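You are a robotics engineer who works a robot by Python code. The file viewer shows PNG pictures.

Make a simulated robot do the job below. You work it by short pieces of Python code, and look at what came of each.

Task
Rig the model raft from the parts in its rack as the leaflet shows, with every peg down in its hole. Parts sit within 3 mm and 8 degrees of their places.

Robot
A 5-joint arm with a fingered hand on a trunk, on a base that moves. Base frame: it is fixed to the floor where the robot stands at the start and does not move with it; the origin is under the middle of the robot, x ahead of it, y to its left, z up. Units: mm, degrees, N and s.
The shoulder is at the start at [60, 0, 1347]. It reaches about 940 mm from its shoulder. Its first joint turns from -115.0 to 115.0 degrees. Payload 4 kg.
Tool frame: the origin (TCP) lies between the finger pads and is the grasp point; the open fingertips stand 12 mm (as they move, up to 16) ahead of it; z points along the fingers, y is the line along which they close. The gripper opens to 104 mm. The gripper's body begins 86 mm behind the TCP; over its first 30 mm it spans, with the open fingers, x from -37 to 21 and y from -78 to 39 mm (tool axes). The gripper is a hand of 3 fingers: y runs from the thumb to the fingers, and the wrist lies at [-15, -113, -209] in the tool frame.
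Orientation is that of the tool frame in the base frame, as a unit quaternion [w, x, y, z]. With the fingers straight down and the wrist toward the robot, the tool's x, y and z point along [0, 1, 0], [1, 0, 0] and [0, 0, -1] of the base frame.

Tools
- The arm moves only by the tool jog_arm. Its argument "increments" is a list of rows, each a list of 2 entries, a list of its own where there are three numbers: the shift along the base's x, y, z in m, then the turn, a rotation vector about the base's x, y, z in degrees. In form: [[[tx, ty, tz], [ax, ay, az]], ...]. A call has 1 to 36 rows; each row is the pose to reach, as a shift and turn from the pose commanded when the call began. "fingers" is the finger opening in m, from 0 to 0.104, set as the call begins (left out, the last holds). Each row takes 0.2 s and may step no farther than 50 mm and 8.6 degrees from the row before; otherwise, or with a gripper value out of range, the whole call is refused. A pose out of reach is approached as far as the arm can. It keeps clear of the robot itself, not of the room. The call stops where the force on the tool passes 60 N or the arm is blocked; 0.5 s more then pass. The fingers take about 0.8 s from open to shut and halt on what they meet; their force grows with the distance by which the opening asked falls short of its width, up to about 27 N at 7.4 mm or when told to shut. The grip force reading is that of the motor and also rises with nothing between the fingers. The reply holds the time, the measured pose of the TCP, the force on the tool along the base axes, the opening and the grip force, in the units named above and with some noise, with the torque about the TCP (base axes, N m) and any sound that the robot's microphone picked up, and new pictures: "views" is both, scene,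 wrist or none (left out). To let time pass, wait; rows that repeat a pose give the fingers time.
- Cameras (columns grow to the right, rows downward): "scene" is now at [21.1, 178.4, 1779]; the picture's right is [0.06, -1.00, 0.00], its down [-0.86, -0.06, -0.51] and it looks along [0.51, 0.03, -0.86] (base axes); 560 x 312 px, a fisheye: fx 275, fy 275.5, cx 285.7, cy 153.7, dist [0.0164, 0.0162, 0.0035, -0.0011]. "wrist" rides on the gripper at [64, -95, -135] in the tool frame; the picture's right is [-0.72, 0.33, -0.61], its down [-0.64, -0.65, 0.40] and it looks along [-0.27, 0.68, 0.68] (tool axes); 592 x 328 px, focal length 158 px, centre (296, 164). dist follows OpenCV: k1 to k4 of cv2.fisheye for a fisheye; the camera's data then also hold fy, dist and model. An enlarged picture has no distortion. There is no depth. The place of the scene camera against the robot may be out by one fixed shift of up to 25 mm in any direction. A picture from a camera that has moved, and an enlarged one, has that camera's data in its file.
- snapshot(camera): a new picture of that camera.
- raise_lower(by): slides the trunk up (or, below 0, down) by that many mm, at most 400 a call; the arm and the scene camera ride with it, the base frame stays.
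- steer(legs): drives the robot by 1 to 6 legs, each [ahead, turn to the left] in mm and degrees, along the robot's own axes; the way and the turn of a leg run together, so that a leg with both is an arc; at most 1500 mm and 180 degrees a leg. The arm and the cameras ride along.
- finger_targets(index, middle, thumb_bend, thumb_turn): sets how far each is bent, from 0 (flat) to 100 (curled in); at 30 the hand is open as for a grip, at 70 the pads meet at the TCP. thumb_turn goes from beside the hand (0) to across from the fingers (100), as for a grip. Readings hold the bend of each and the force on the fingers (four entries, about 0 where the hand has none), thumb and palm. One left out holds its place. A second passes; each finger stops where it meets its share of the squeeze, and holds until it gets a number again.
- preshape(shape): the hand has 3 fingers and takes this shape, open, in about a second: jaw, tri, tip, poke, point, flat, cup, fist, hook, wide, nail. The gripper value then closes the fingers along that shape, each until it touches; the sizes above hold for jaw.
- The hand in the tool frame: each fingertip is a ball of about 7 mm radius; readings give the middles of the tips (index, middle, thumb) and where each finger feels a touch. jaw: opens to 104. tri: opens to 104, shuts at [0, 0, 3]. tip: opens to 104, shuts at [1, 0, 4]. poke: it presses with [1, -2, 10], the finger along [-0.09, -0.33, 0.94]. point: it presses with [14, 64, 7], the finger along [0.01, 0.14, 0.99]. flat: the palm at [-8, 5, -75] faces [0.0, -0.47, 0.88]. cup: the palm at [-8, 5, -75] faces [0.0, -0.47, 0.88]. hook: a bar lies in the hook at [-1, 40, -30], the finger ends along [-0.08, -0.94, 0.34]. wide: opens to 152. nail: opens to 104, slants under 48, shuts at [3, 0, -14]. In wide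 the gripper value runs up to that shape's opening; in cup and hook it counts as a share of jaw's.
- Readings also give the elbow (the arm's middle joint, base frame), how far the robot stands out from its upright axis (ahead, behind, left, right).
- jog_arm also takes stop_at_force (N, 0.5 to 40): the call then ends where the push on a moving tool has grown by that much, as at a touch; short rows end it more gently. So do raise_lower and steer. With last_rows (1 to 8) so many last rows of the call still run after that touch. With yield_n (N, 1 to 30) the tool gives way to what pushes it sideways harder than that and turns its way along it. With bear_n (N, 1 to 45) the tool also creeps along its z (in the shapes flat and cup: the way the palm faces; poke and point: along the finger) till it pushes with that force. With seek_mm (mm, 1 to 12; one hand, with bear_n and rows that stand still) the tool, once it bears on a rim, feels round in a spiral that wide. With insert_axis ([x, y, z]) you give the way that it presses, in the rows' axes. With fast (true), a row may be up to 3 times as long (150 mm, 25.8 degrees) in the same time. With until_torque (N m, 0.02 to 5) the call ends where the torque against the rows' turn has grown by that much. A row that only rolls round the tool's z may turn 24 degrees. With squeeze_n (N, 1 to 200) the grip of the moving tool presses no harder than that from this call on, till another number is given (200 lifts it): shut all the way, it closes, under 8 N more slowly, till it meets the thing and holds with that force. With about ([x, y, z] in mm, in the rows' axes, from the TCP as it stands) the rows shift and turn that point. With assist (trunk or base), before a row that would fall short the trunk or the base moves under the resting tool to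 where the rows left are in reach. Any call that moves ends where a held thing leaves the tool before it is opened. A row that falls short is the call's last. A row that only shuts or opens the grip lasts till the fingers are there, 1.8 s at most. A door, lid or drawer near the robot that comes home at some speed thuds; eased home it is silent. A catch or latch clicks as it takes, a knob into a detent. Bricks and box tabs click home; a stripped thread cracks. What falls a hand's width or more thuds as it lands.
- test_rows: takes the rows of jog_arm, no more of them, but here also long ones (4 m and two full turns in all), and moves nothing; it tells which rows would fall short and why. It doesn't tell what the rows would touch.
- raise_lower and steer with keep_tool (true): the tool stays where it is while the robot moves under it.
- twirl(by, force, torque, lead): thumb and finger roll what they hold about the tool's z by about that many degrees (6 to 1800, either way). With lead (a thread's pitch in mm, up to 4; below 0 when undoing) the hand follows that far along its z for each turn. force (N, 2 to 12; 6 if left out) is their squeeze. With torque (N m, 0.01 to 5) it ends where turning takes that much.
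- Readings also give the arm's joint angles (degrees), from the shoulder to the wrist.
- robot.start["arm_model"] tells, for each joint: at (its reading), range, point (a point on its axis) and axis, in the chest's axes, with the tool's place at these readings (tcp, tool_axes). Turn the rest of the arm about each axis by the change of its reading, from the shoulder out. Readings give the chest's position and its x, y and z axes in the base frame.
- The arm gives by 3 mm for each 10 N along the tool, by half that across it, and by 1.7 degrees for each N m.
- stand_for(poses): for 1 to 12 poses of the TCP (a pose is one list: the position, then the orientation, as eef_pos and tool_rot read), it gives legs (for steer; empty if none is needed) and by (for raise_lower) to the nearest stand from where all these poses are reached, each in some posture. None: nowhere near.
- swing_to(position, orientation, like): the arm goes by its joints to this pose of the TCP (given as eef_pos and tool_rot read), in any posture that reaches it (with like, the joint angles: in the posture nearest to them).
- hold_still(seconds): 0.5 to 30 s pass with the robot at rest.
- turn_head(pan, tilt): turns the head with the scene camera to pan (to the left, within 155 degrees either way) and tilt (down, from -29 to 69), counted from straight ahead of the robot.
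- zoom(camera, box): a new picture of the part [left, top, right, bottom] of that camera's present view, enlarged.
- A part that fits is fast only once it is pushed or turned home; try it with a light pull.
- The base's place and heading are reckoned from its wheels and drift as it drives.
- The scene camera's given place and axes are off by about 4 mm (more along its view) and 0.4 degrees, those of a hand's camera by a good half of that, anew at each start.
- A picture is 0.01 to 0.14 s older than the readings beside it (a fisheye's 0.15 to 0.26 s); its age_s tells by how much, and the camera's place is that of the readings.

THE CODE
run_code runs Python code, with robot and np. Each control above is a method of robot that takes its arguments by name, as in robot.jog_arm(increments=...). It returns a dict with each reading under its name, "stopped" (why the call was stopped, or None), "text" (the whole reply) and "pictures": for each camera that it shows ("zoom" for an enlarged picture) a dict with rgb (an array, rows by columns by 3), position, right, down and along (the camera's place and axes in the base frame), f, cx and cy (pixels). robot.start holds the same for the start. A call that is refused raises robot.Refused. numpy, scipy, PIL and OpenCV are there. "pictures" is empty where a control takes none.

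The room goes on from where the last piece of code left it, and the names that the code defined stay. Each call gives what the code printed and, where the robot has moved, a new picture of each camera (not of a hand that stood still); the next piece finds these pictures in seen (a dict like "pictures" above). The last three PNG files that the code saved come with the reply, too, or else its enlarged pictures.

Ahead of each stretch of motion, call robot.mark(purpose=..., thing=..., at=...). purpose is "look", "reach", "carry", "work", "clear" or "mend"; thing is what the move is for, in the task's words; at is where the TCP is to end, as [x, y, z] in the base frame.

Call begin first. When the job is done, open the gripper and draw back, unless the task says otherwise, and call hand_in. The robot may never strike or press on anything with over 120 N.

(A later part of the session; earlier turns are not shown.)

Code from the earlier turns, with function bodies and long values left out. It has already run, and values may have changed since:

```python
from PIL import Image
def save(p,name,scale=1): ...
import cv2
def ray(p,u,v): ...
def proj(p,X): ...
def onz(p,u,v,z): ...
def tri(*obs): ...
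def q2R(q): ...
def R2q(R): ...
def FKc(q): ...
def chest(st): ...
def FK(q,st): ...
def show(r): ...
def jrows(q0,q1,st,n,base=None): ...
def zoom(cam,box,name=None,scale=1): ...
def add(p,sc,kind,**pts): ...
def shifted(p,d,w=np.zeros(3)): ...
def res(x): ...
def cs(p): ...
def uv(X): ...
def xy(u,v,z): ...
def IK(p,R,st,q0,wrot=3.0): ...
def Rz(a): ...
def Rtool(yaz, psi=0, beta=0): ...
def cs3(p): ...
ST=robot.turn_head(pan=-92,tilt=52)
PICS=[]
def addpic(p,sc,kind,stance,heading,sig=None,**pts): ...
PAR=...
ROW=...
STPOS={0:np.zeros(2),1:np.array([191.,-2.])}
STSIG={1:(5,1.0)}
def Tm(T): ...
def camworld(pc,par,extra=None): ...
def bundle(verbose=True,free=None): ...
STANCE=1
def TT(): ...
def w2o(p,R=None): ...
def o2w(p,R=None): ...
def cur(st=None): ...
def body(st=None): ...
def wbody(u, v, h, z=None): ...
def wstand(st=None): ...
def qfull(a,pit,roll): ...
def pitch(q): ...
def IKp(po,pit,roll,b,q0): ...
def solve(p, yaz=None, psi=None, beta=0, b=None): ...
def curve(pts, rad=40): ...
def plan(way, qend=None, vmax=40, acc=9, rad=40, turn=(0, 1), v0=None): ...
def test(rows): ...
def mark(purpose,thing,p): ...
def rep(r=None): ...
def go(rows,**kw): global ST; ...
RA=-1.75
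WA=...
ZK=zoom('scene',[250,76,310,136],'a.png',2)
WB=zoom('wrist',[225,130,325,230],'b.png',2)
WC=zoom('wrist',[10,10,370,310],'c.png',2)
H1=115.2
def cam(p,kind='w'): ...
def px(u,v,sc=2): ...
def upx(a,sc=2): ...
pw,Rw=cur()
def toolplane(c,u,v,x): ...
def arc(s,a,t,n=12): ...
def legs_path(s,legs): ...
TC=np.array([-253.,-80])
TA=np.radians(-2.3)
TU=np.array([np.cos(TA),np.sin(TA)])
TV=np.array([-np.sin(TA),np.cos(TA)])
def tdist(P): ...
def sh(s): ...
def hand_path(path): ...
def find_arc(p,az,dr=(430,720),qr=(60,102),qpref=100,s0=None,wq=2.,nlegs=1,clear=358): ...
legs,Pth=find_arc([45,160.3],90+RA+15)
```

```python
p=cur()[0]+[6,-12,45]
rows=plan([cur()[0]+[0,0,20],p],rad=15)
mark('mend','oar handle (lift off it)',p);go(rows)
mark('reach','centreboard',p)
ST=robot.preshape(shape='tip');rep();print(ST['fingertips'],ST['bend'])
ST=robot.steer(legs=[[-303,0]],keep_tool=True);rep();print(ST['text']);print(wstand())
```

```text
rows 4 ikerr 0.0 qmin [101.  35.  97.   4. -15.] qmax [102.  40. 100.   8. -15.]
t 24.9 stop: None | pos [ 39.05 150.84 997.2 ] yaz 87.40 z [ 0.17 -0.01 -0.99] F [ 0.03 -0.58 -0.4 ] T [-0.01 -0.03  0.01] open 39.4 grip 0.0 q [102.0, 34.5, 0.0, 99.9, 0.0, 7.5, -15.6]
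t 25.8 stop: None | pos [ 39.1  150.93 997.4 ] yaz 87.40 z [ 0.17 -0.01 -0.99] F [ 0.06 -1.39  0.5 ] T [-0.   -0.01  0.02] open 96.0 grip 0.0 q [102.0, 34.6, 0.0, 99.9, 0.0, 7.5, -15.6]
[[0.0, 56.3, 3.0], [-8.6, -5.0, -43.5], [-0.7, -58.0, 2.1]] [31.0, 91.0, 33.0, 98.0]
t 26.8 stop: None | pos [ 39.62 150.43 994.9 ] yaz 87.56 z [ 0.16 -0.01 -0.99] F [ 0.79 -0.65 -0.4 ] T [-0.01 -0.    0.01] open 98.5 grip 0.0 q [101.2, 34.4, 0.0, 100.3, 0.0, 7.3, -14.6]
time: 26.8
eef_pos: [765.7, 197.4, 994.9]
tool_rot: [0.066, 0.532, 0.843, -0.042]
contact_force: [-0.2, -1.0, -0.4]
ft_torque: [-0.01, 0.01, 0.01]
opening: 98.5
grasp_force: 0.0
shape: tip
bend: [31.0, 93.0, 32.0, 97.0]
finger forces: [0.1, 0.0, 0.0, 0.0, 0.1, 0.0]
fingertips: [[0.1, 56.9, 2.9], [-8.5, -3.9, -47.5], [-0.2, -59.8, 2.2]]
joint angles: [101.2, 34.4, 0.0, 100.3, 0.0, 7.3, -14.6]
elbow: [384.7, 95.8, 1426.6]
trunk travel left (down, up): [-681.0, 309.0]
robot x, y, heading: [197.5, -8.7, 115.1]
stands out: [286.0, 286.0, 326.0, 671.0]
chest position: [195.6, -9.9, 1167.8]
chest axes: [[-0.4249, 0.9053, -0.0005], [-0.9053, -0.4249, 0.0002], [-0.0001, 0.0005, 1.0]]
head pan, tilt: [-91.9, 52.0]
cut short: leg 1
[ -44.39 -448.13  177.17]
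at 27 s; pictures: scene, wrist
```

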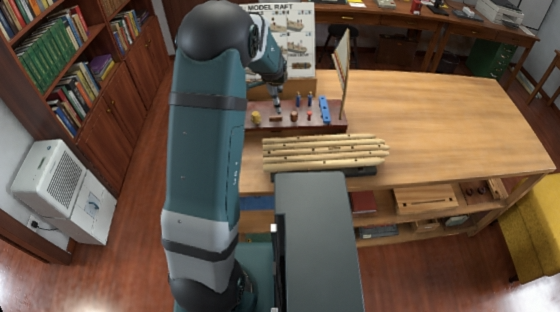

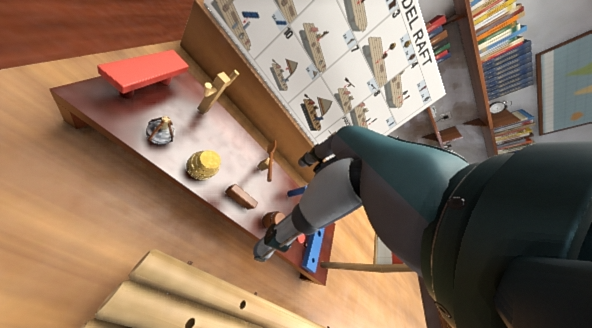

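```python
def newstance(sig=(3,.4)):
    global STANCE
    STANCE+=1;PAR['T%d'%STANCE]=PAR['T%d'%(STANCE-1)].copy();STPOS[STANCE]=np.array(ST['robot x, y, heading'][:2]);STSIG[STANCE]=sig
newstance((1,.2));H2=ST['robot x, y, heading'][2]
WD=zoom('wrist',[40,40,340,328],'a.png',2)
s0=wstand();s1=arc(s0,-294,0)[-1];print(s1,tdist(s1))
qe,Re,psi,e=solve([45,158,995],yaz=90+RA,b=wbody(*s1));print(qe,psi,e)
pe=o2w(FK(qe,body())[0]);print(pe)
rows=plan([(cur()[0]+pe)/2+[0,5,10],pe],qe,rad=150,vmax=45)
mark('reach','centreboard',[45,158,995]);go(rows,fingers=0.028)
ST=robot.steer(legs=[[-294,0]]);newstance();rep();print(wstand(),ST['fingertips']);H3=ST['robot x, y, heading'][2]
WE=zoom('wrist',[40,40,340,328],'b.png',2)
```

```text
[ 249.25 -462.63  177.17] [362.16]
[76.21 36.37  0.   97.79  0.    7.74 16.  ] 9.790640330764964 5.615320457916658e-12
[-249.03  172.36  994.76]
rows 11 ikerr 0.0 qmin [ 76.  33.  97.   7. -15.] qmax [100.  37. 102.   8.  16.]
t 29.4 stop: None | pos [-250.19  171.63  995.4 ] yaz 88.16 z [-0.17  0.01 -0.98] F [ 0.28  0.53 -0.3 ] T [-0.02  0.05  0.01] open 29.5 grip 0.0 q [76.2, 36.8, 0.0, 97.0, 0.0, 8.1, 16.2]
t 31.3 stop: None | pos [ 41.82 157.98 995.3 ] yaz 88.44 z [-0.18  0.   -0.98] F [ 1.43  0.14 -1.  ] T [0.01 0.03 0.  ] open 29.5 grip 0.0 q [76.1, 36.8, 0.0, 97.1, 0.0, 8.0, 16.3]
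[ 251.09 -464.41  177.57] [[0.1, 20.0, 3.3], [-8.5, -3.9, -47.5], [-0.6, -22.4, 3.5]]
at 31 s; pictures: scene, wrist, a.png, b.png
```

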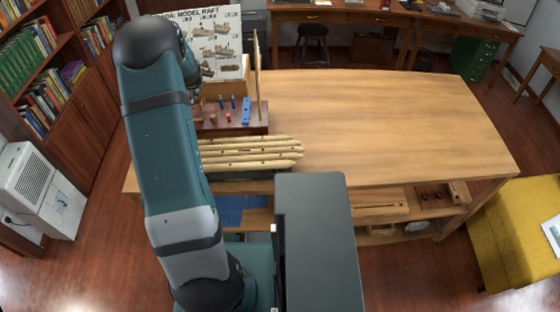

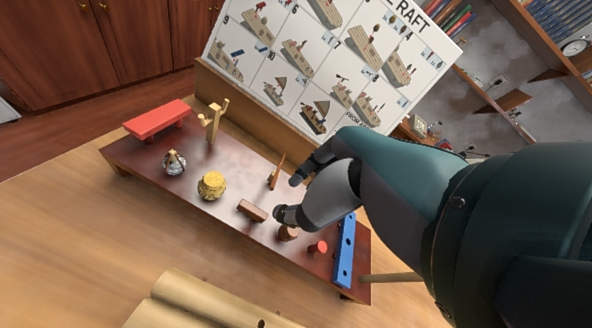

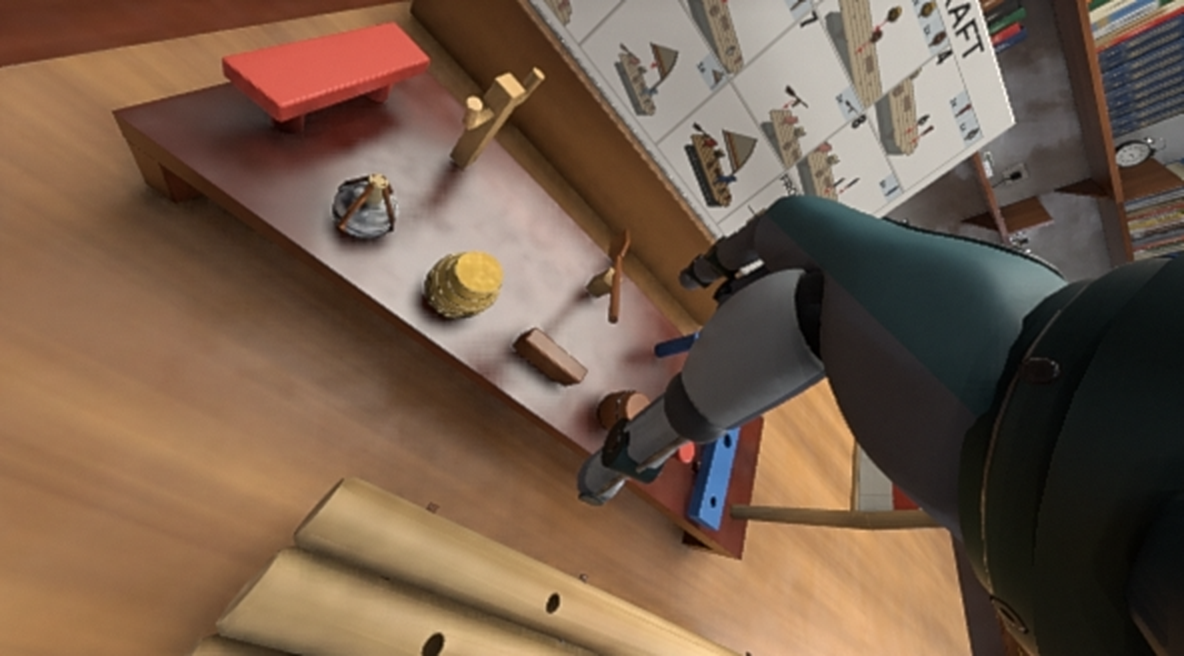

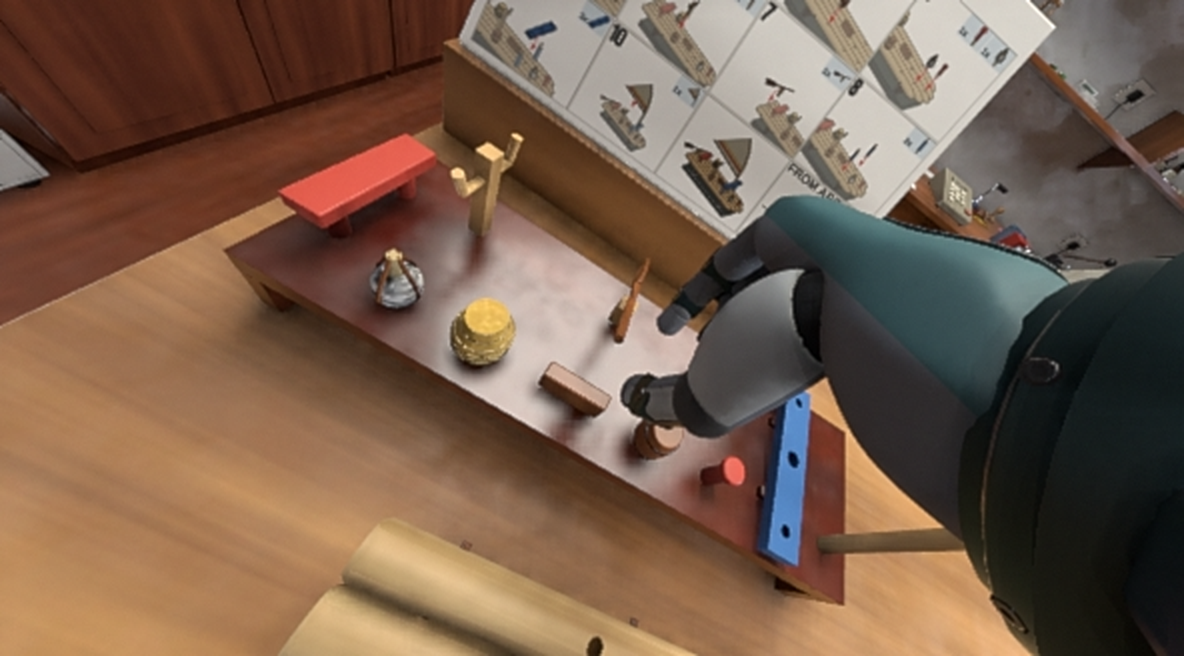

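```python
addpic(WD,2,'w',2,H2,rackNL=(113,111),rackNR=(742,559),rackFR=(763,418),espT=(510,84),espN=(473,104),espF=(537,74),anchT=(377,181),baskT=(478,270),rbNL=(222,59),rbNR=(278,109),rbFL=(394,22),rbFR=(429,59),bbM=(727,440),bbN=(713,502),oarH=(613,317),h_basket=(553,602),h_benchF=(433,644),bbNR=(718,530),bbNL=(688,517),rackfoot=(146,183),sig=1.3)
addpic(WE,2,'w',3,H3,rackNL=(224,251),rackNR=(845,605),rackFR=(846,432),espT=(489,151),espN=(458,174),espF=(517,137),anchT=(394,256),baskT=(487,316),rbNL=(279,192),rbNR=(320,217),rbFL=(409,134),rbFR=(436,154),bbM=(793,458),bbN=(785,531),bbF=(798,403),boll_top=(733,470),oarH=(619,338),bbNR=(797,565),bbNL=(767,552),sig=1.3)
def camnow(kind='w'):
    p=robot.snapshot(camera='wrist' if kind=='w' else 'scene')['pictures']['wrist' if kind=='w' else 'scene'];return p
def zat(X,kind='w',half=None,name=None,scale=2,base=None):
    b=base or camnow(kind);u,v=proj(cam(b,kind),X)[0];H,W=b['rgb'].shape[:2]
    h=half or (27 if kind=='w' else 24);u=int(round(np.clip(u,h,W-h)));v=int(round(np.clip(v,h,H-h)))
    return zoom('wrist' if kind=='w' else 'scene',[u-h,v-h,u+h,v+h],name,scale)
def blob(p,X,kind,rmm=4.5,show=None):
    c=cam(p,kind);u,v=proj(c,X)[0];r=rmm*p['f']/np.dot(np.array(X)-c['position'],c['along'])
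    g=cv2.GaussianBlur(np.asarray(p['rgb']).astype(np.float32).max(2),(0,0),0.8);H,W=g.shape
    if not(r<u<W-r and r<v<H-r): return None
    yy,xx=np.mgrid[:H,:W];d=np.hypot(xx-u,yy-v);near=d<2.6*r
    sm=cv2.GaussianBlur(g,(0,0),max(1,r*.35));j=np.argmin(np.where(d<1.5*r,sm,1e9));y0,x0=np.unravel_index(j,g.shape)
    d2=np.hypot(xx-x0,yy-y0);bg=np.median(g[(d2>1.3*r)&(d2<1.9*r)]);lo=sm[y0,x0]
    if lo>.6*bg: return None
    m=((g<lo+.62*(bg-lo))&(d2<2.0*r)).astype(np.uint8);m=cv2.morphologyEx(m,cv2.MORPH_OPEN,np.ones((3,3),np.uint8))
    n,lab=cv2.connectedComponents(m);k=lab[y0,x0]
    if k==0: return None
    ys,xs=np.nonzero(lab==k)
    if d2[ys,xs].max()>1.9*r: return None
    return np.array([xs.mean(),ys.mean()]),np.array([xs.mean()-u,ys.mean()-v])/r*rmm,len(xs)/(np.pi*r*r)
HOLES=['h_oar','h_benchF','h_benchN','h_basket','h_esp','h_barrel','h_postF','h_postN','h_mast','h_anch','h_boll','bbF','bbM','bbN']
def autoholes(kind,keys,tiles='c.png'):
    b=camnow(kind);H,W=b['rgb'].shape[:2];out=[];T=[]
    for k in keys:
        c=cam(b,kind)
        if np.dot(PAR[k]-c['position'],c['along'])<30: continue
        u,v=proj(c,PAR[k])[0]
        if not(5<u<W-5 and 5<v<H-5): continue
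        z=zat(PAR[k],kind,base=b);r=blob(z,PAR[k],kind,6.5 if k=='bbM' else 4.5)
        uv_=proj(cam(z,kind),PAR[k])[0] if r is None else r[0]
        im=np.ascontiguousarray(z['rgb']).astype(np.uint8);t=cv2.getRectSubPix(im,(90,90),tuple(map(float,uv_)));t=cv2.resize(t,(180,180))
        cv2.circle(t,(89,89),2,(0,255,0) if r else (255,0,0),-1);cv2.putText(t,k,(2,14),0,.5,(255,255,255),1);T.append(t)
        if r: out.append((k,z,r[0]));print(k,'off mm',r[1],'fill %.2f'%r[2])
    if T and tiles:
        while len(T)%6: T.append(np.zeros_like(T[0]))
        Image.fromarray(np.vstack([np.hstack(T[i:i+6]) for i in range(0,len(T),6)])).save(tiles)
    return out
def addauto(found,kind,skip=()):
    # put all finds of one still moment into one virtual picture
    found=[f for f in found if f[0] not in skip]
    if not found: return
    z0=found[0][1];f0=z0['f'];base=dict(z0,f=f0,cx=0.,cy=0.);pts={}
    for k,z,a in found:
        o,d=ray(z,*a);pts[k]=tuple(proj(dict(base,position=o),o+d*100)[0])
    base['position']=np.mean([f[1]['position'] for f in found],0)
    addpic(base,1,kind,STANCE,ST['robot x, y, heading'][2],sig=0.7 if kind=='s' else 1.2,**pts)
bundle()
fs=autoholes('s',HOLES,'b.png');fw=autoholes('w',HOLES,'c.png')
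WF=zat([30,165,910],half=40,name='a.png')
```

```text
rms [0.53, 0.75, 0.45, 0.72, 0.5, 0.72, 0.83, 0.38, 0.39, 1.04, 0.31, 0.88, 0.71, 0.79, 0.46]
sshift [ -0.22  -0.75 -23.39]; scam [-3.99  1.41  0.74 -0.06 -0.25 -0.29]; wcam [ 0.7   0.37 -1.02 -0.22 -0.1  -0.06]; T0 [-142.92 -622.71   62.46]; zd [907.93]; zr [883.84]; dv [25.86]; T1 [-144.02 -618.4    62.11]; T2 [-143.13 -618.74   62.08]; T3 [-140.93 -618.79   61.95]; 
h_basket off mm [7.03 0.46] fill 0.60
h_esp off mm [7.07 0.53] fill 0.84
h_barrel off mm [7.   0.65] fill 0.67
h_postN off mm [7.01 0.6 ] fill 0.70
h_mast off mm [7.01 0.55] fill 0.85
h_anch off mm [7.02 0.55] fill 0.66
h_boll off mm [6.85 0.54] fill 0.64
bbF off mm [6.7 0.5] fill 0.68
bbM off mm [7.06 0.64] fill 0.68
bbN off mm [7.18 0.34] fill 0.70
bbF off mm [0.31 0.62] fill 0.70
bbM off mm [-0.07  0.55] fill 0.80
bbN off mm [-0.18  0.17] fill 0.87
at 31 s; pictures: b.png, c.png, a.png
```

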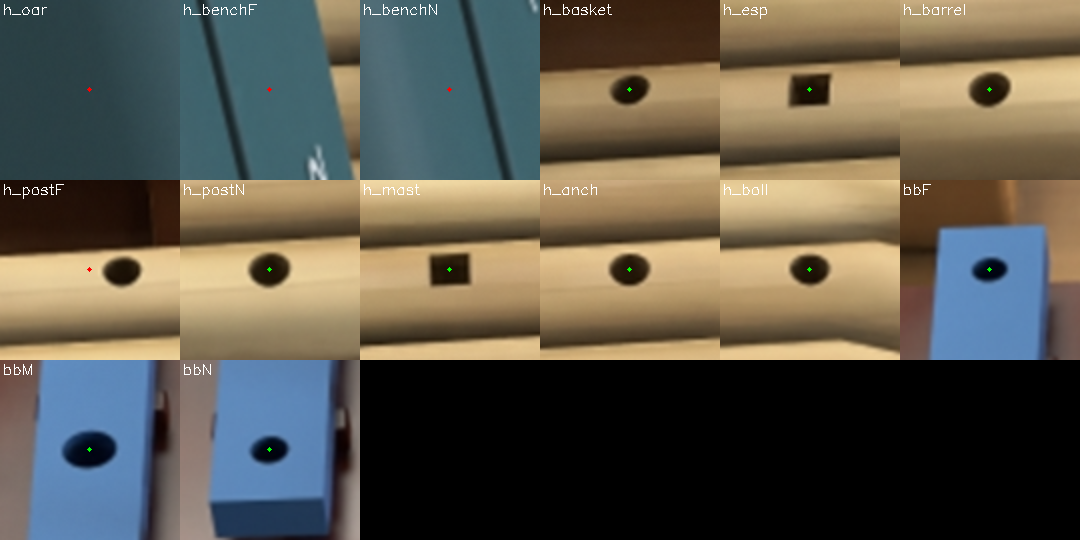

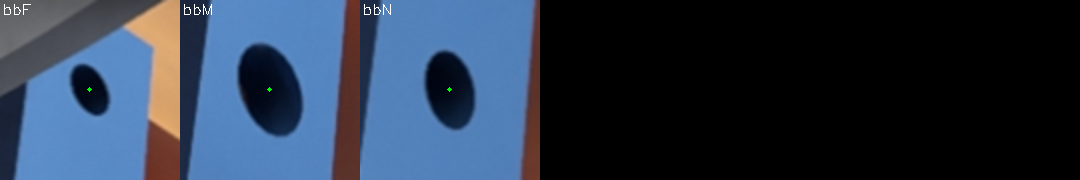

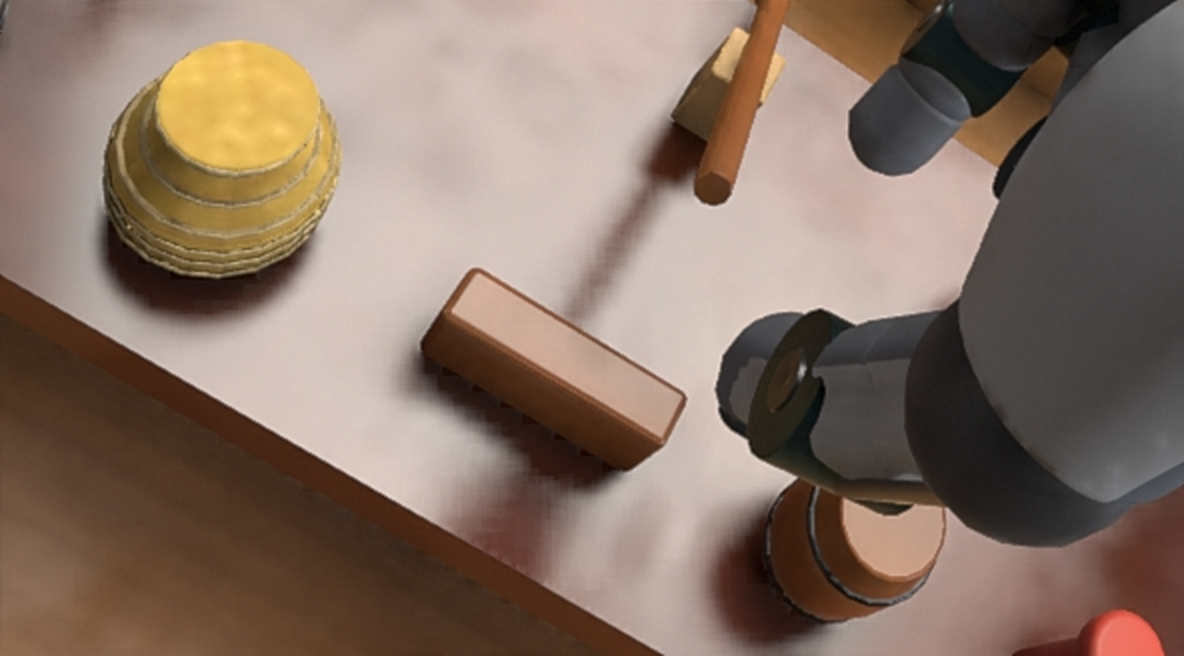

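```python
def settle():
    global ST
    ST=robot.hold_still(seconds=0.5);rep()
settle();print(wstand())
fs=autoholes('s',HOLES,'b.png');fw=autoholes('w',HOLES,None)
```

```text
t 31.8 stop: None | pos [ 44.57 157.11 994.6 ] yaz 88.37 z [-0.17  0.   -0.98] F [0.01 0.22 0.9 ] T [ 0.02 -0.05 -0.01] open 29.5 grip 0.0 q [76.2, 36.8, 0.0, 97.0, 0.0, 8.0, 16.2]
[ 255.06 -465.47  177.45]
h_basket off mm [0.63 0.61] fill 0.62
h_esp off mm [0.55 0.8 ] fill 0.84
h_barrel off mm [0.52 0.85] fill 0.66
h_postN off mm [0.51 0.83] fill 0.70
h_mast off mm [0.51 0.77] fill 0.86
h_anch off mm [0.55 0.82] fill 0.66
h_boll off mm [0.46 0.75] fill 0.64
bbF off mm [0.36 0.71] fill 0.66
bbM off mm [0.64 0.83] fill 0.69
bbN off mm [0.72 0.59] fill 0.68
bbF off mm [-0.62 -0.16] fill 0.69
bbM off mm [-1.03 -0.22] fill 0.80
bbN off mm [-1.16 -0.61] fill 0.87
at 32 s; pictures: scene, wrist, b.png
```

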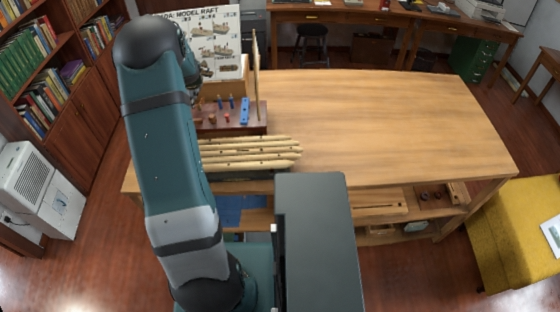

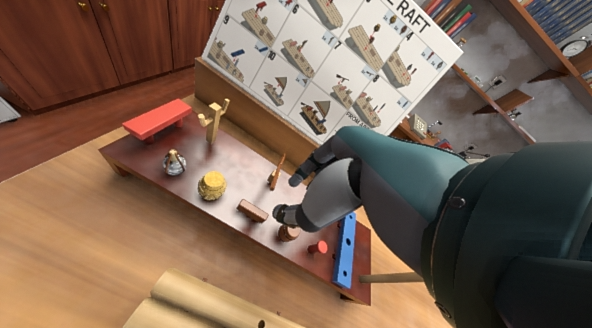

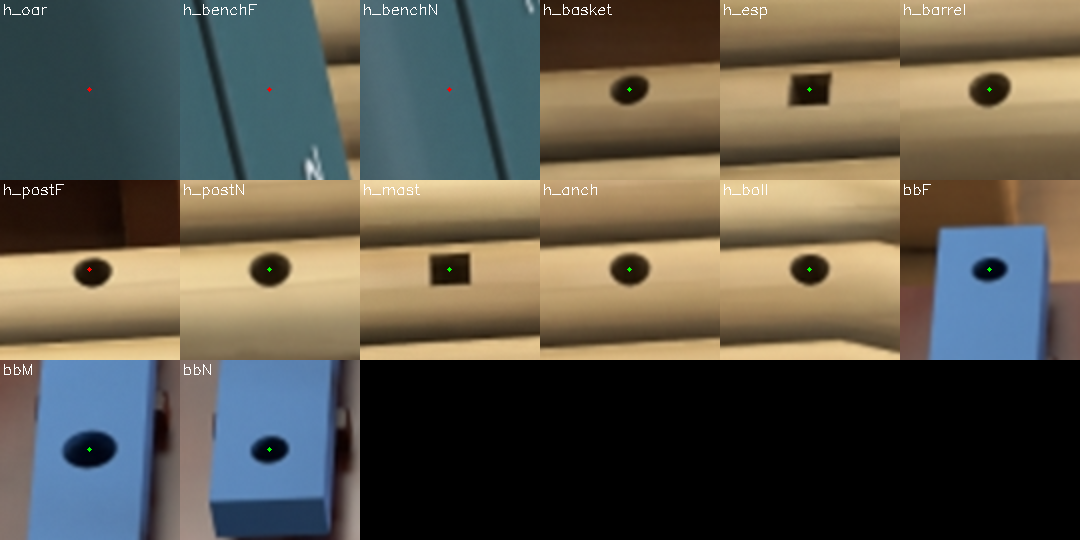

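```python
import inspect
ESIG={2:[.6,.6,.6,.3,.3,.3],6:[.6,.6,.6,.2,.2,.2],7:[.6,.6,.6,.2,.2,.2],8:[.6,.6,.6,.2,.2,.2],14:[2,2,2,.1,.1,.1]}
def bundle(verbose=True,free=None):
    cnt={}
    for i,pc in enumerate(PICS):
        PAR.setdefault('e%d'%i,np.zeros(6))
        for k,(u,v) in pc['pts'].items(): cnt.setdefault(k,[]).append((camworld(pc,PAR),u,v))
    for k,o in cnt.items():
        if k not in PAR and len(o)>1: PAR[k]=tri(*o)[0]
    blocks=[]
    for i,pc in enumerate(PICS):
        ks=[k for k in pc['pts'] if k in PAR]
        def f(par,pc=pc,ks=ks,i=i):
            return ((proj(camworld(pc,par,par['e%d'%i]),[par[k] for k in ks])-[pc['pts'][k] for k in ks])/pc['sig']).ravel()
        blocks.append((f,ks+['e%d'%i,'T%d'%pc['stance']]+(['scam','sshift'] if pc['kind']=='s' else ['wcam']),True))
        blocks.append((lambda par,i=i:par['e%d'%i]/ESIG.get(i,[.4,.4,.4,.05,.05,.05]),['e%d'%i],False))
    blocks.append((lambda par:np.r_[par['sshift']/14,par['scam']/[3,3,5,.3,.3,.3],par['wcam']/[2,2,3,.2,.2,.2],par['h_oar'][0]/.01],['sshift','scam','wcam','h_oar'],False))
    for k,n in ROW.items(): blocks.append((lambda par,k=k,n=n:np.array([(par[k][1]-n*par['dv'][0])/.1,(par[k][2]-par['zd'][0])/.1]),[k,'dv','zd'],False))
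    for k in ['rackNL','rackNR','rackFL','rackFR','oarNL','espNL']: blocks.append((lambda par,k=k:np.array([(par[k][2]-par['zr'][0])/.2]),[k,'zr'],False))
    for a,b in [('h_benchF','h_benchN'),('h_postF','h_postN'),('h_postF','h_mast')]: blocks.append((lambda par,a=a,b=b:np.array([(par[a][0]-par[b][0])/.1]),[a,b],False))
    for a,b in [('bbF','bbM'),('bbN','bbM'),('p1T','p2T'),('rbNL','rbFR'),('rbNR','rbFL'),('rbNL','rbNR')]: blocks.append((lambda par,a=a,b=b:np.array([(par[a][2]-par[b][2])/.2]),[a,b],False))
    blocks+=EXTRA
    for s in STSIG:
        def f(par,s=s):
            a,b=par['T%d'%(s-1)],par['T%d'%s];Ra,ta=Tm(a);Rb,tb=Tm(b);c=np.r_[STPOS[s],0]
            return np.r_[(Ra@c+ta-Rb@c-tb)[:2]/STSIG[s][0],(a[2]-b[2])/STSIG[s][1]]
        blocks.append((f,['T%d'%(s-1),'T%d'%s],False))
    keys=[k for k in PAR if free is None or k in free];idx={};n=0
    for k in keys: idx[k]=n;n+=len(PAR[k])
    for it in range(6):
        H=np.eye(n)*1e-6;g=np.zeros(n);tot=[]
        for f,ks,rob in blocks:
            ks=[k for k in ks if k in idx]
            if not ks: continue
            r0=f(PAR);w=1/np.sqrt(np.sqrt(1+(r0/2)**2)) if rob else np.ones(len(r0))
            if rob: tot.append(r0)
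            J=[];I=[]
            for k in ks:
                for j in range(len(PAR[k])):
                    PAR[k][j]+=1e-4;J.append((f(PAR)-r0)/1e-4*w);PAR[k][j]-=1e-4;I.append(idx[k]+j)
            J=np.array(J);H[np.ix_(I,I)]+=J@J.T;g[I]+=J@(r0*w)
        d=-np.linalg.solve(H,g)
        for k in keys: PAR[k]=PAR[k]+d[idx[k]:idx[k]+len(PAR[k])]
        if np.abs(d).max()<0.02: break
    if verbose:
        print('rms',[round(float(np.sqrt(np.mean(t**2))),2) for t in tot][-6:],'last e',PAR['e%d'%(len(PICS)-1)],PAR['e%d'%(len(PICS)-2)])
        for k in ('sshift','scam','wcam','zd','zr','dv','T%d'%STANCE): print(k,PAR[k],end='; ')
        print()
EXTRA=[]
addauto(fs,'s');addauto(fw,'w');bundle()
WF=zat([30,165,910],half=40,name='a.png');c=cam(WF)
print(cur()[0])
for k in ('baskT','oarH','barrT'): print(k,PAR[k],upx(proj(c,PAR[k])))
```

```text
rms [0.93, 0.72, 0.81, 0.45, 0.17, 0.29] last e [ 0.21  0.05 -0.1  -0.01  0.01 -0.01] [-0.1  -0.03 -0.01  0.   -0.03 -0.01]
sshift [ -0.01  -0.37 -22.56]; scam [-4.21  0.93  0.2  -0.07 -0.24 -0.27]; wcam [ 0.86 -0.28 -0.8  -0.24 -0.09 -0.05]; zd [907.7]; zr [883.55]; dv [25.94]; T3 [-139.67 -619.18   61.98]; 
[ 45.45 156.81 994.6 ]
baskT [-40.39 162.35 923.71] [[244.6  103.38]]
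oarH [ 30.18 183.89 945.71] [[709.39 170.16]]
barrT [ 94.28 159.21 919.65] [[898.98 511.  ]]
at 32 s; pictures: a.png
```

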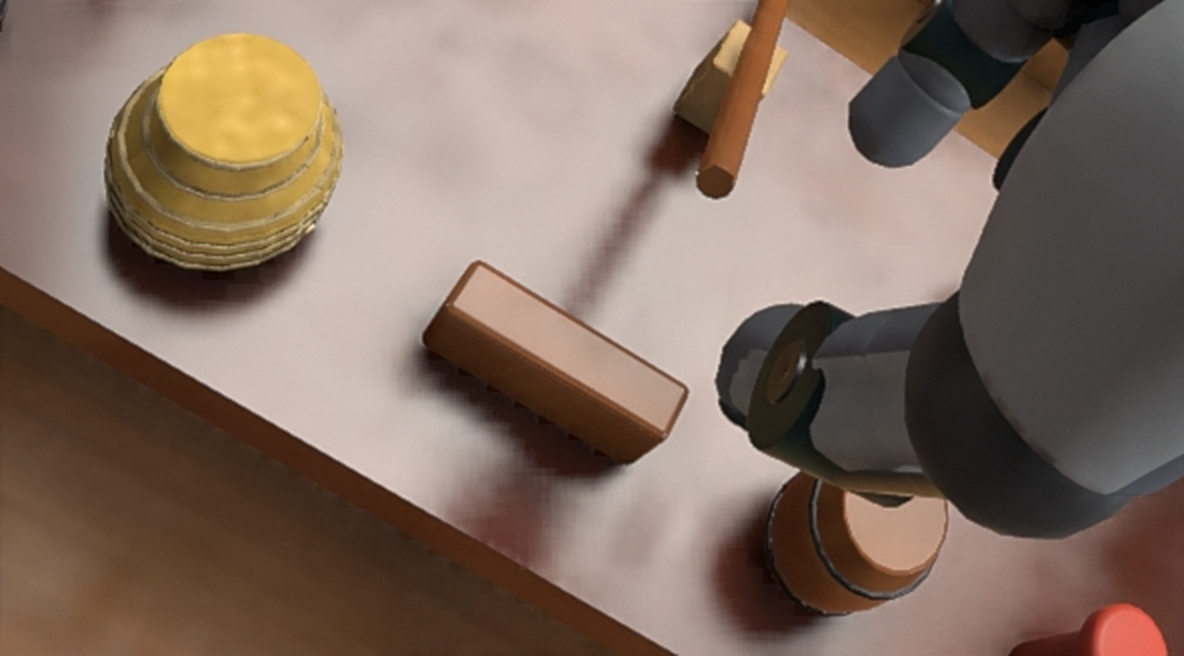

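```python
addpic(WF,2,'w',3,H3,baskT=(240.5,98),oarH=(715,180),barrT=(896,521),oarNL=(673,110),sig=1.5);bundle()
c=cam(WF)
for k in 'baskT oarH barrT anchT boll_top'.split(): print(k,PAR[k])
for z in (903,904,905,906):
    Q=np.array([onz(c,*px(u,v),z) for u,v in [(448,303),(479,264),(686,393),(663,433)]]);print(z,Q.mean(0),Q[:,:2].ravel())
print([onz(c,*px(u,v),883.6) for u,v in [(423,343),(625,464)]])
```

```text
rms [0.74, 0.81, 0.43, 0.17, 0.29, 1.48] last e [ 0.02 -0.1   0.17  0.01  0.01 -0.01] [ 0.17  0.16 -0.15 -0.02  0.01 -0.01]
sshift [  0.03  -0.37 -22.45]; scam [-4.01  0.88  0.04 -0.07 -0.24 -0.25]; wcam [ 1.09 -0.41 -0.71 -0.26 -0.08 -0.05]; zd [907.9]; zr [883.75]; dv [25.93]; T3 [-139.64 -619.05   62.  ]; 
baskT [-40.48 162.39 923.98]
oarH [ 30.34 183.69 946.08]
barrT [ 93.99 158.12 920.86]
anchT [-100.2   163.35  928.54]
boll_top [149.02 157.45 919.8 ]
903 [ 28.89 162.37 903.  ] [  5.44 158.6    6.32 167.71  52.24 165.96  51.55 157.22]
904 [ 28.78 161.96 904.  ] [  5.43 158.21   6.31 167.28  52.04 165.54  51.35 156.83]
905 [ 28.67 161.56 905.  ] [  5.42 157.82   6.29 166.85  51.83 165.12  51.15 156.45]
906 [ 28.57 161.15 906.  ] [  5.41 157.43   6.28 166.42  51.62 164.7   50.94 156.06]
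[array([  5.78, 157.19, 883.6 ]), array([ 51.31, 155.77, 883.6 ])]
at 32 s; pictures: none, as the robot has not moved
```

```python
pg=np.array([46.3,160.8,899.]);qe,Re,psi,e=solve(pg,yaz=90+RA);print(psi)
rows=plan([[46.6,160.0,965],pg],qe,rad=15,vmax=12,acc=4,turn=(0,.4))
mark('reach','centreboard',pg);go(rows,stop_at_force=4)
WG=zat(pg,half=40,name='a.png');print(ST['fingertips'])
```

```text
10.082684287065366
rows 10 ikerr 0.0 qmin [76. 37. 95. -2. 16.] qmax [76. 48. 97.  8. 16.]
t 36.1 stop: None | pos [ 46.9  160.88 898.2 ] yaz 88.01 z [-0.18  0.   -0.98] F [-0.89  0.02  0.6 ] T [-0.01  0.    0.02] open 29.5 grip 0.0 q [76.3, 48.3, 0.0, 95.4, 0.0, -1.8, 16.5]
[[0.1, 20.0, 3.3], [-8.5, -3.9, -47.5], [-0.6, -22.4, 3.5]]
at 36 s; pictures: scene, wrist, a.png
```

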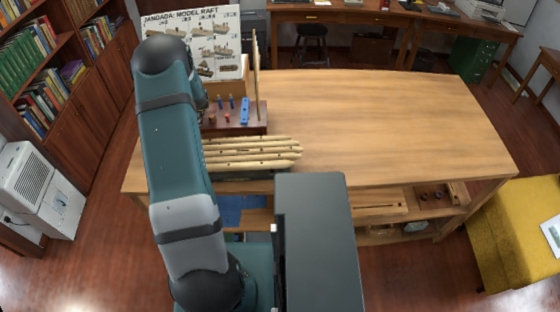

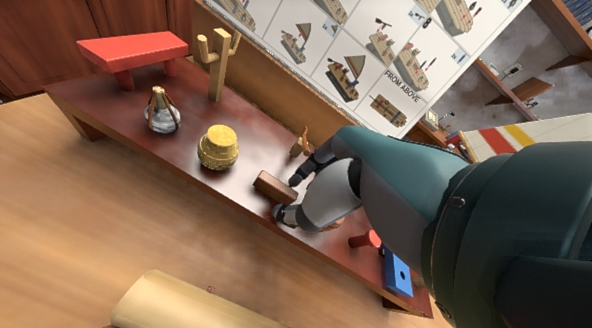

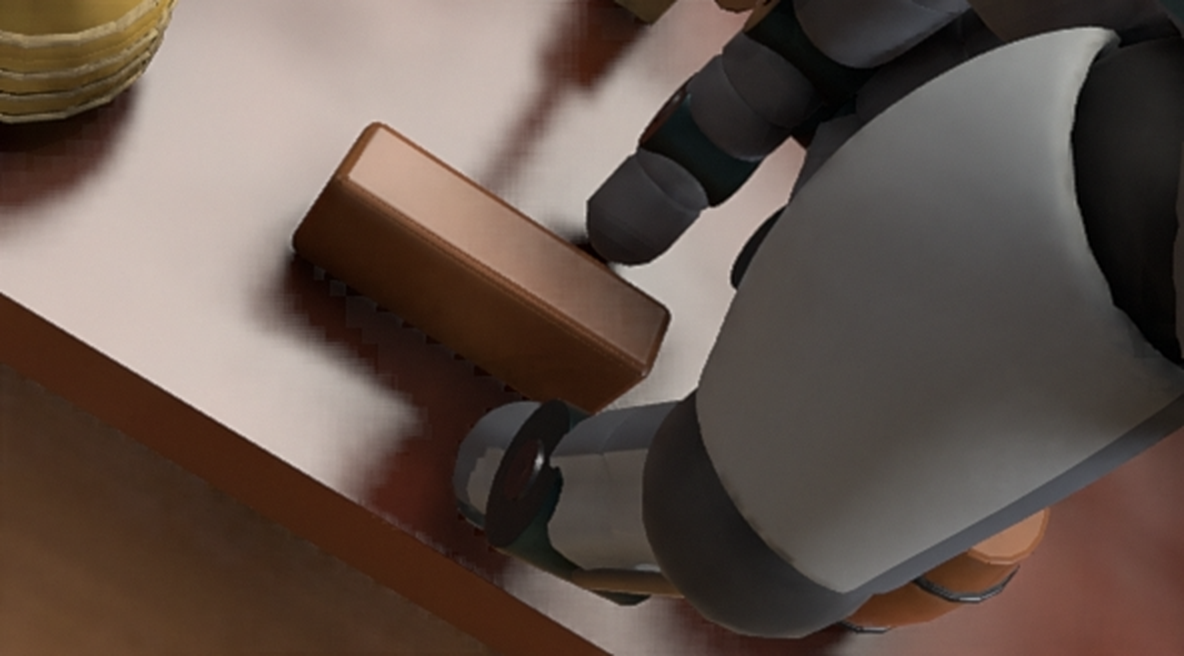

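```python
c=cam(WG)
for z in (904,905,906):
    Q=np.array([onz(c,*px(u,v),z) for u,v in [(348,178),(379,126),(668,313),(644,365)]]);print(z,Q.mean(0),Q[:,:2].ravel())
pw,Rw=cur();print([pw+Rw@t for t in ST['fingertips']])
Z=[[0,0,0],[0,0,0]]
def grip(op,sq=None,n=1):
    kw={} if sq is None else dict(squeeze_n=sq)
    global ST
    ST=robot.jog_arm(increments=[Z]*n,fingers=op,**kw);rep();print('tips',ST['fingertips'],'ff',ST['finger forces'],'touch',ST.get('touch'))
mark('reach','centreboard',pg);grip(0,18)
WG2=zat(pg,half=40,name='a.png')
```

```text
904 [ 30.06 162.15 904.  ] [  7.22 158.15   7.05 167.32  53.33 166.04  52.66 157.1 ]
905 [ 29.88 161.5  905.  ] [  7.19 157.52   7.02 166.63  52.98 165.36  52.32 156.48]
906 [ 29.69 160.84 906.  ] [  7.17 156.9    7.   165.94  52.63 164.67  51.97 155.85]
[array([ 46.91, 180.89, 894.92]), array([ 63.53, 156.52, 943.46]), array([ 46.09, 138.49, 894.71])]
t 38.0 stop: None | pos [ 47.65 160.37 898.  ] yaz 87.85 z [-0.17  0.01 -0.98] F [ 1.51 -2.27 -0.2 ] T [ 0.   -0.04 -0.12] open 9.1 grip 17.5 q [76.4, 48.3, 0.0, 95.5, 0.0, -1.7, 16.5]
tips [[5.0, 10.2, 4.2], [-9.0, -3.9, -51.8], [1.5, -10.6, 2.5]] ff [14.6, 0.0, 0.0, 0.0, 17.1, 0.0] touch [[5.3, 6.0, 2.9], None, [1.8, -6.0, 2.3]]
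at 38 s; pictures: scene, wrist, a.png
```

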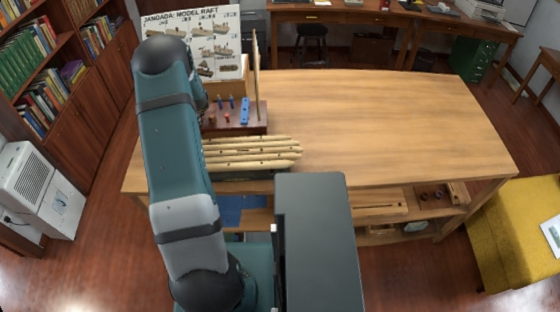

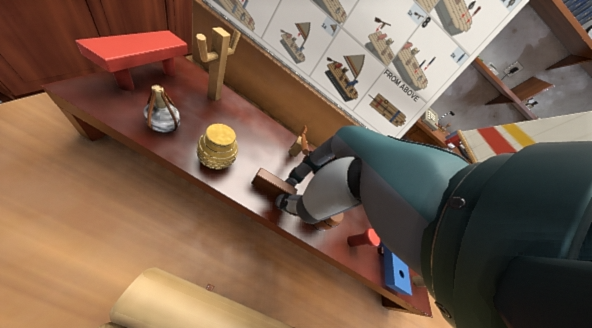

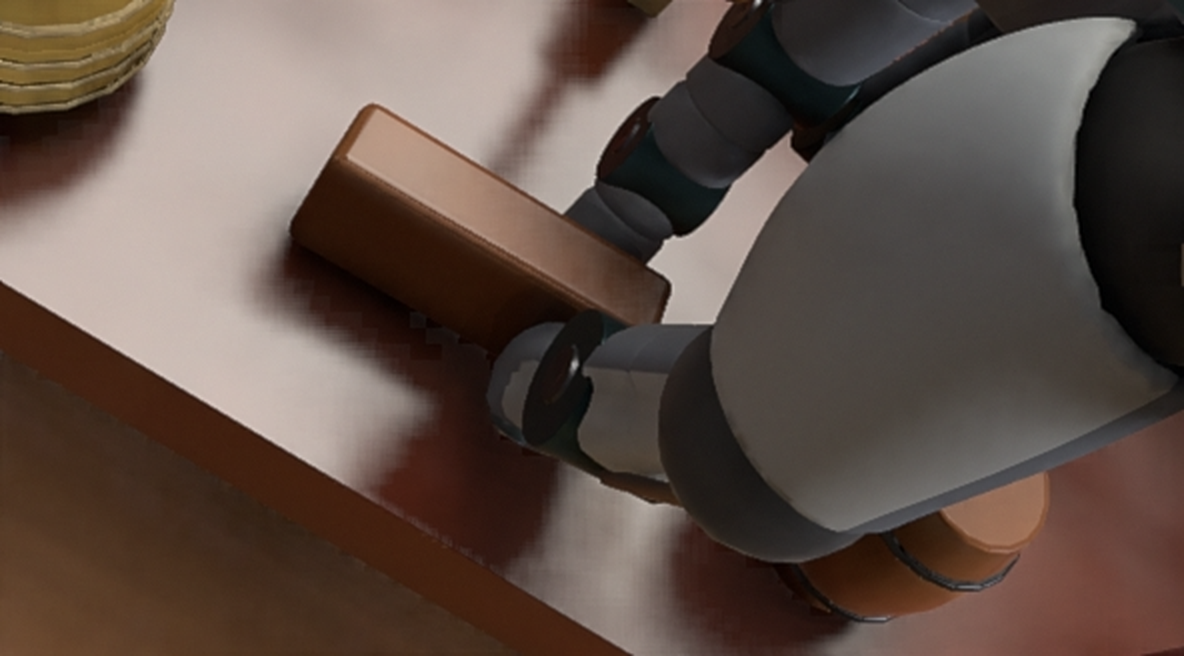

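```python
PG,RG=cur()
p=cur()[0]+[0,0,62]
rows=plan([p],vmax=10,acc=4)
mark('carry','centreboard',p);go(rows,stop_at_force=9);print(ST['fingertips'],ST['finger forces'])
WH=zat(p+[-15,0,-20],half=45,name='a.png')
```

```text
rows 8 ikerr 0.0 qmin [76. 41. 96. -1. 16.] qmax [76. 48. 97.  5. 16.]
t 39.7 stop: stopped in row 4: the held thing left the tool; the commanded pose is now the measured one | pos [ 46.52 161.65 921.3 ] yaz 88.01 z [-0.17  0.   -0.98] F [ 0.58 -0.19 -0.1 ] T [ 0.01  0.   -0.02] open 0.0 grip 0.9 q [76.3, 45.8, 0.0, 95.7, 0.0, 0.4, 16.5]
  * stopped in row 4: the held thing left the tool; the commanded pose is now the measured one
[[1.8, 7.9, 3.9], [-8.7, -3.6, -48.5], [-1.4, -5.9, 3.5]] [0.1, 0.1, 0.0, 0.0, 0.1, 0.1]
at 40 s; pictures: scene, wrist, a.png
```

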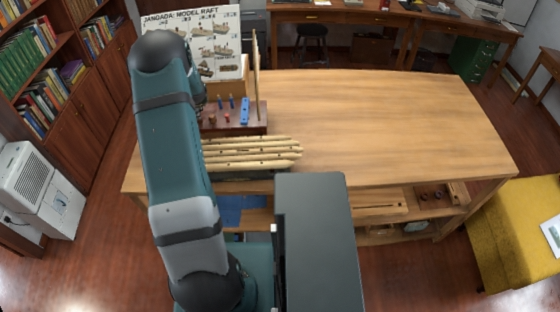

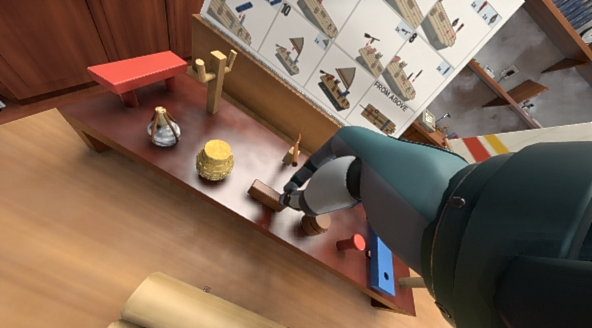

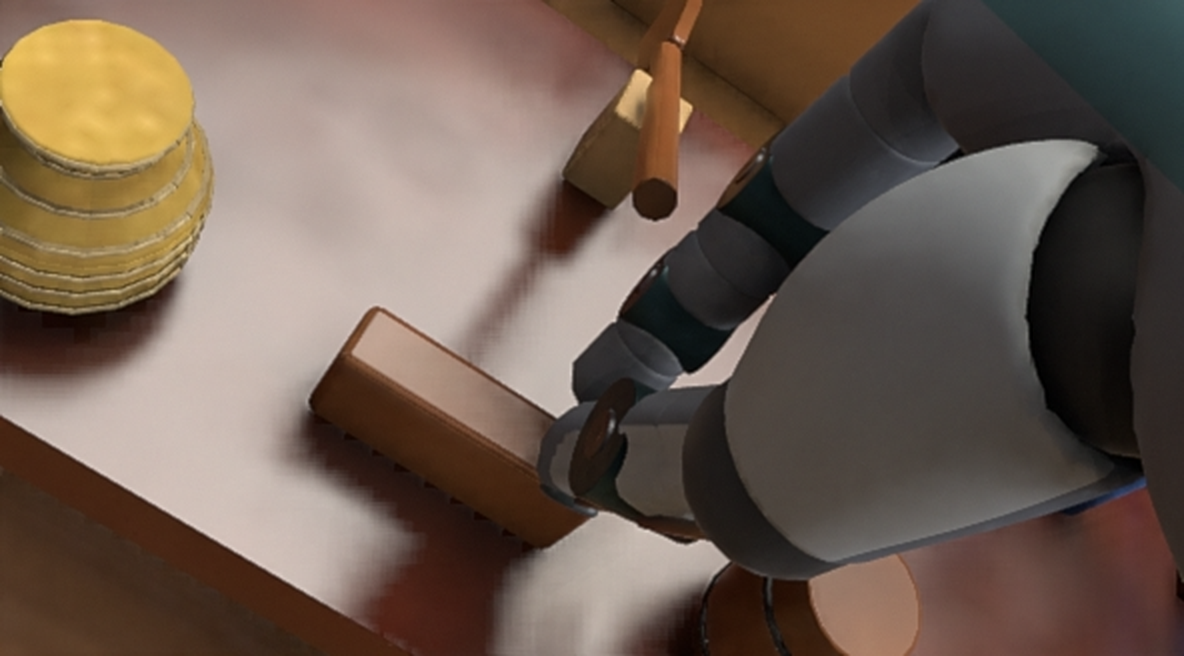

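```python
pg=np.array([45.5,161.0,897.]);qe,Re,psi,e=solve(pg,yaz=90+RA-5);print(psi)
mark('mend','centreboard',pg)
grip(0.026)
rows=plan([pg],qe,vmax=8,acc=4,turn=(0,.8));go(rows,stop_at_force=4);print(ST['fingertips'])
grip(0,7)
WG2=zat(pg,half=40,name='a.png')
```

```text
14.068371003453695
t 40.8 stop: None | pos [ 46.56 161.52 921.2 ] yaz 88.01 z [-0.17  0.   -0.98] F [-0.1 -0.4 -0.7] T [0.   0.01 0.03] open 24.7 grip 0.1 q [76.3, 45.8, 0.0, 95.8, 0.0, 0.4, 16.5]
tips [[0.3, 18.9, 3.9], [-8.7, -5.0, -46.7], [-0.5, -20.5, 2.1]] ff [0.0, 0.0, 0.0, 0.0, 0.0, 0.1] touch None
rows 5 ikerr 0.0 qmin [76. 46. 96. -4. 17.] qmax [76. 49. 97. -0. 23.]
t 42.2 stop: None | pos [ 45.08 161.29 896.5 ] yaz 82.99 z [-0.24  0.03 -0.97] F [0.06 0.54 2.7 ] T [-0.06  0.03  0.01] open 24.7 grip 0.0 q [76.5, 48.4, 0.0, 96.8, 0.0, -4.7, 22.6]
  * touch: [-, -, [-5.1, -22.4, 11.0]]
[[0.3, 18.9, 3.9], [-8.7, -5.0, -46.7], [-0.5, -20.5, 2.1]]
t 43.8 stop: None | pos [ 45.11 160.93 896.2 ] yaz 83.15 z [-0.24  0.03 -0.97] F [-0.08  0.49  3.  ] T [-0.   -0.01 -0.01] open 7.9 grip 2.9 q [76.5, 48.5, 0.0, 96.8, 0.0, -4.8, 22.6]
tips [[1.2, 9.6, 3.7], [-8.8, -2.6, -51.3], [-0.9, -13.7, 3.4]] ff [4.6, 0.1, 0.0, 0.0, 6.9, 0.0] touch [[0.0, 5.1, 4.3], None, [-0.8, -9.0, 4.6]]
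at 44 s; pictures: scene, wrist, a.png
```

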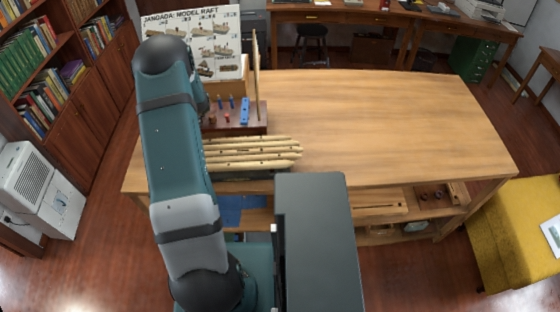

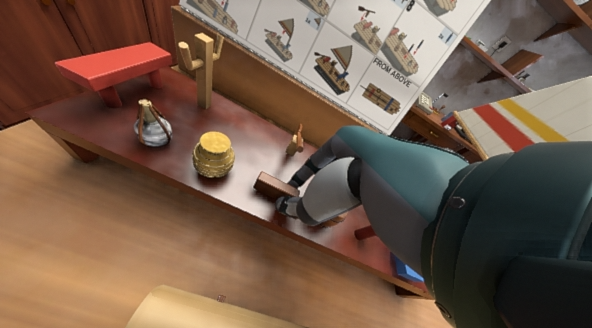

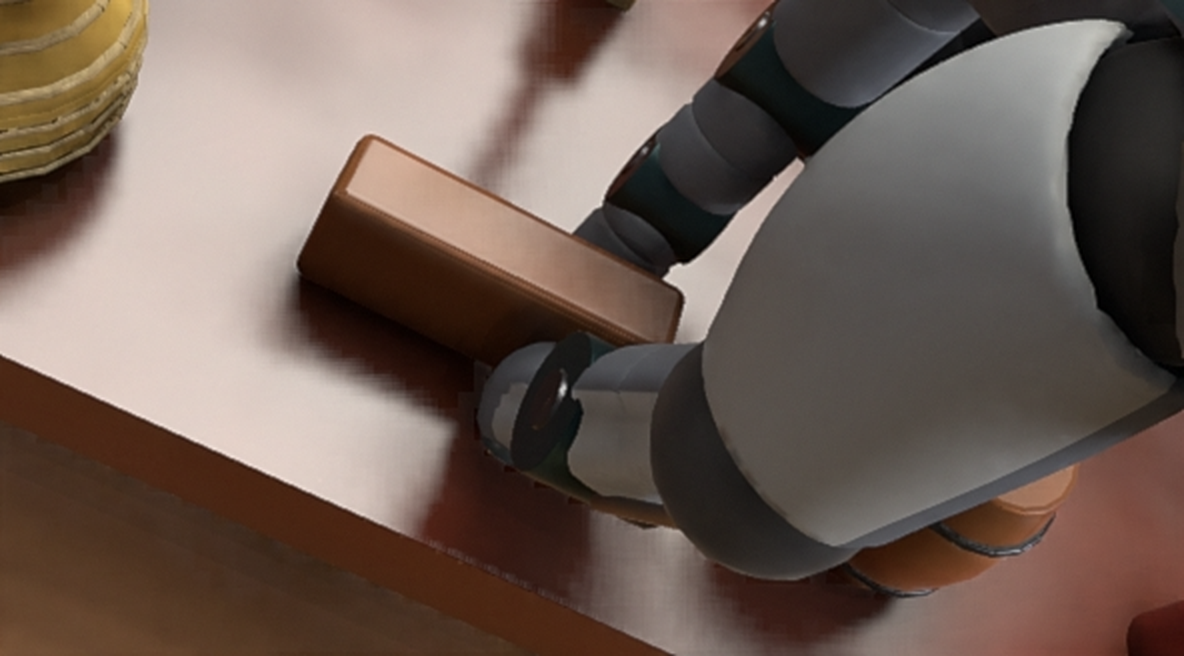

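```python
def rel(d,n=None,still=0,**kw):
    d=np.array(d,float);n=n or max(1,int(np.ceil(np.linalg.norm(d)/4)));A=TT()[0]
    rows=[[[float(x) for x in A.T@d/1000*(k+1)/n],[0,0,0]] for k in range(n)];rows+=[rows[-1]]*still
    return go(rows,**kw)
def tips(): print('   tips',ST['fingertips'],'ff',ST['finger forces'],'touch',ST.get('touch'))
mark('carry','centreboard',cur()[0]+[0,0,62])
rel([0.3,0,6],n=3,still=2);tips()
WH=zat(cur()[0],half=40,name='a.png')
```

```text
t 45.0 stop: None | pos [ 45.82 162.25 901.7 ] yaz 83.13 z [-0.24  0.04 -0.97] F [-0.8 -1.5 -0.2] T [-0.01  0.03 -0.02] open 6.8 grip 3.0 q [76.5, 47.8, 0.0, 96.8, 0.0, -4.1, 22.6]
  * mean force: [-0.91, -0.58, -0.31]
  * touch: [[0.6, 4.7, 3.4], -, [1.7, -6.6, 4.3]]
   tips [[1.2, 9.6, 3.7], [-8.0, -3.4, -53.7], [-0.9, -13.7, 3.4]] ff [3.3, 0.0, 0.0, 0.1, 4.1, 0.0] touch [[0.6, 4.7, 3.4], None, [1.7, -6.6, 4.3]]
at 45 s; pictures: scene, wrist, a.png
```

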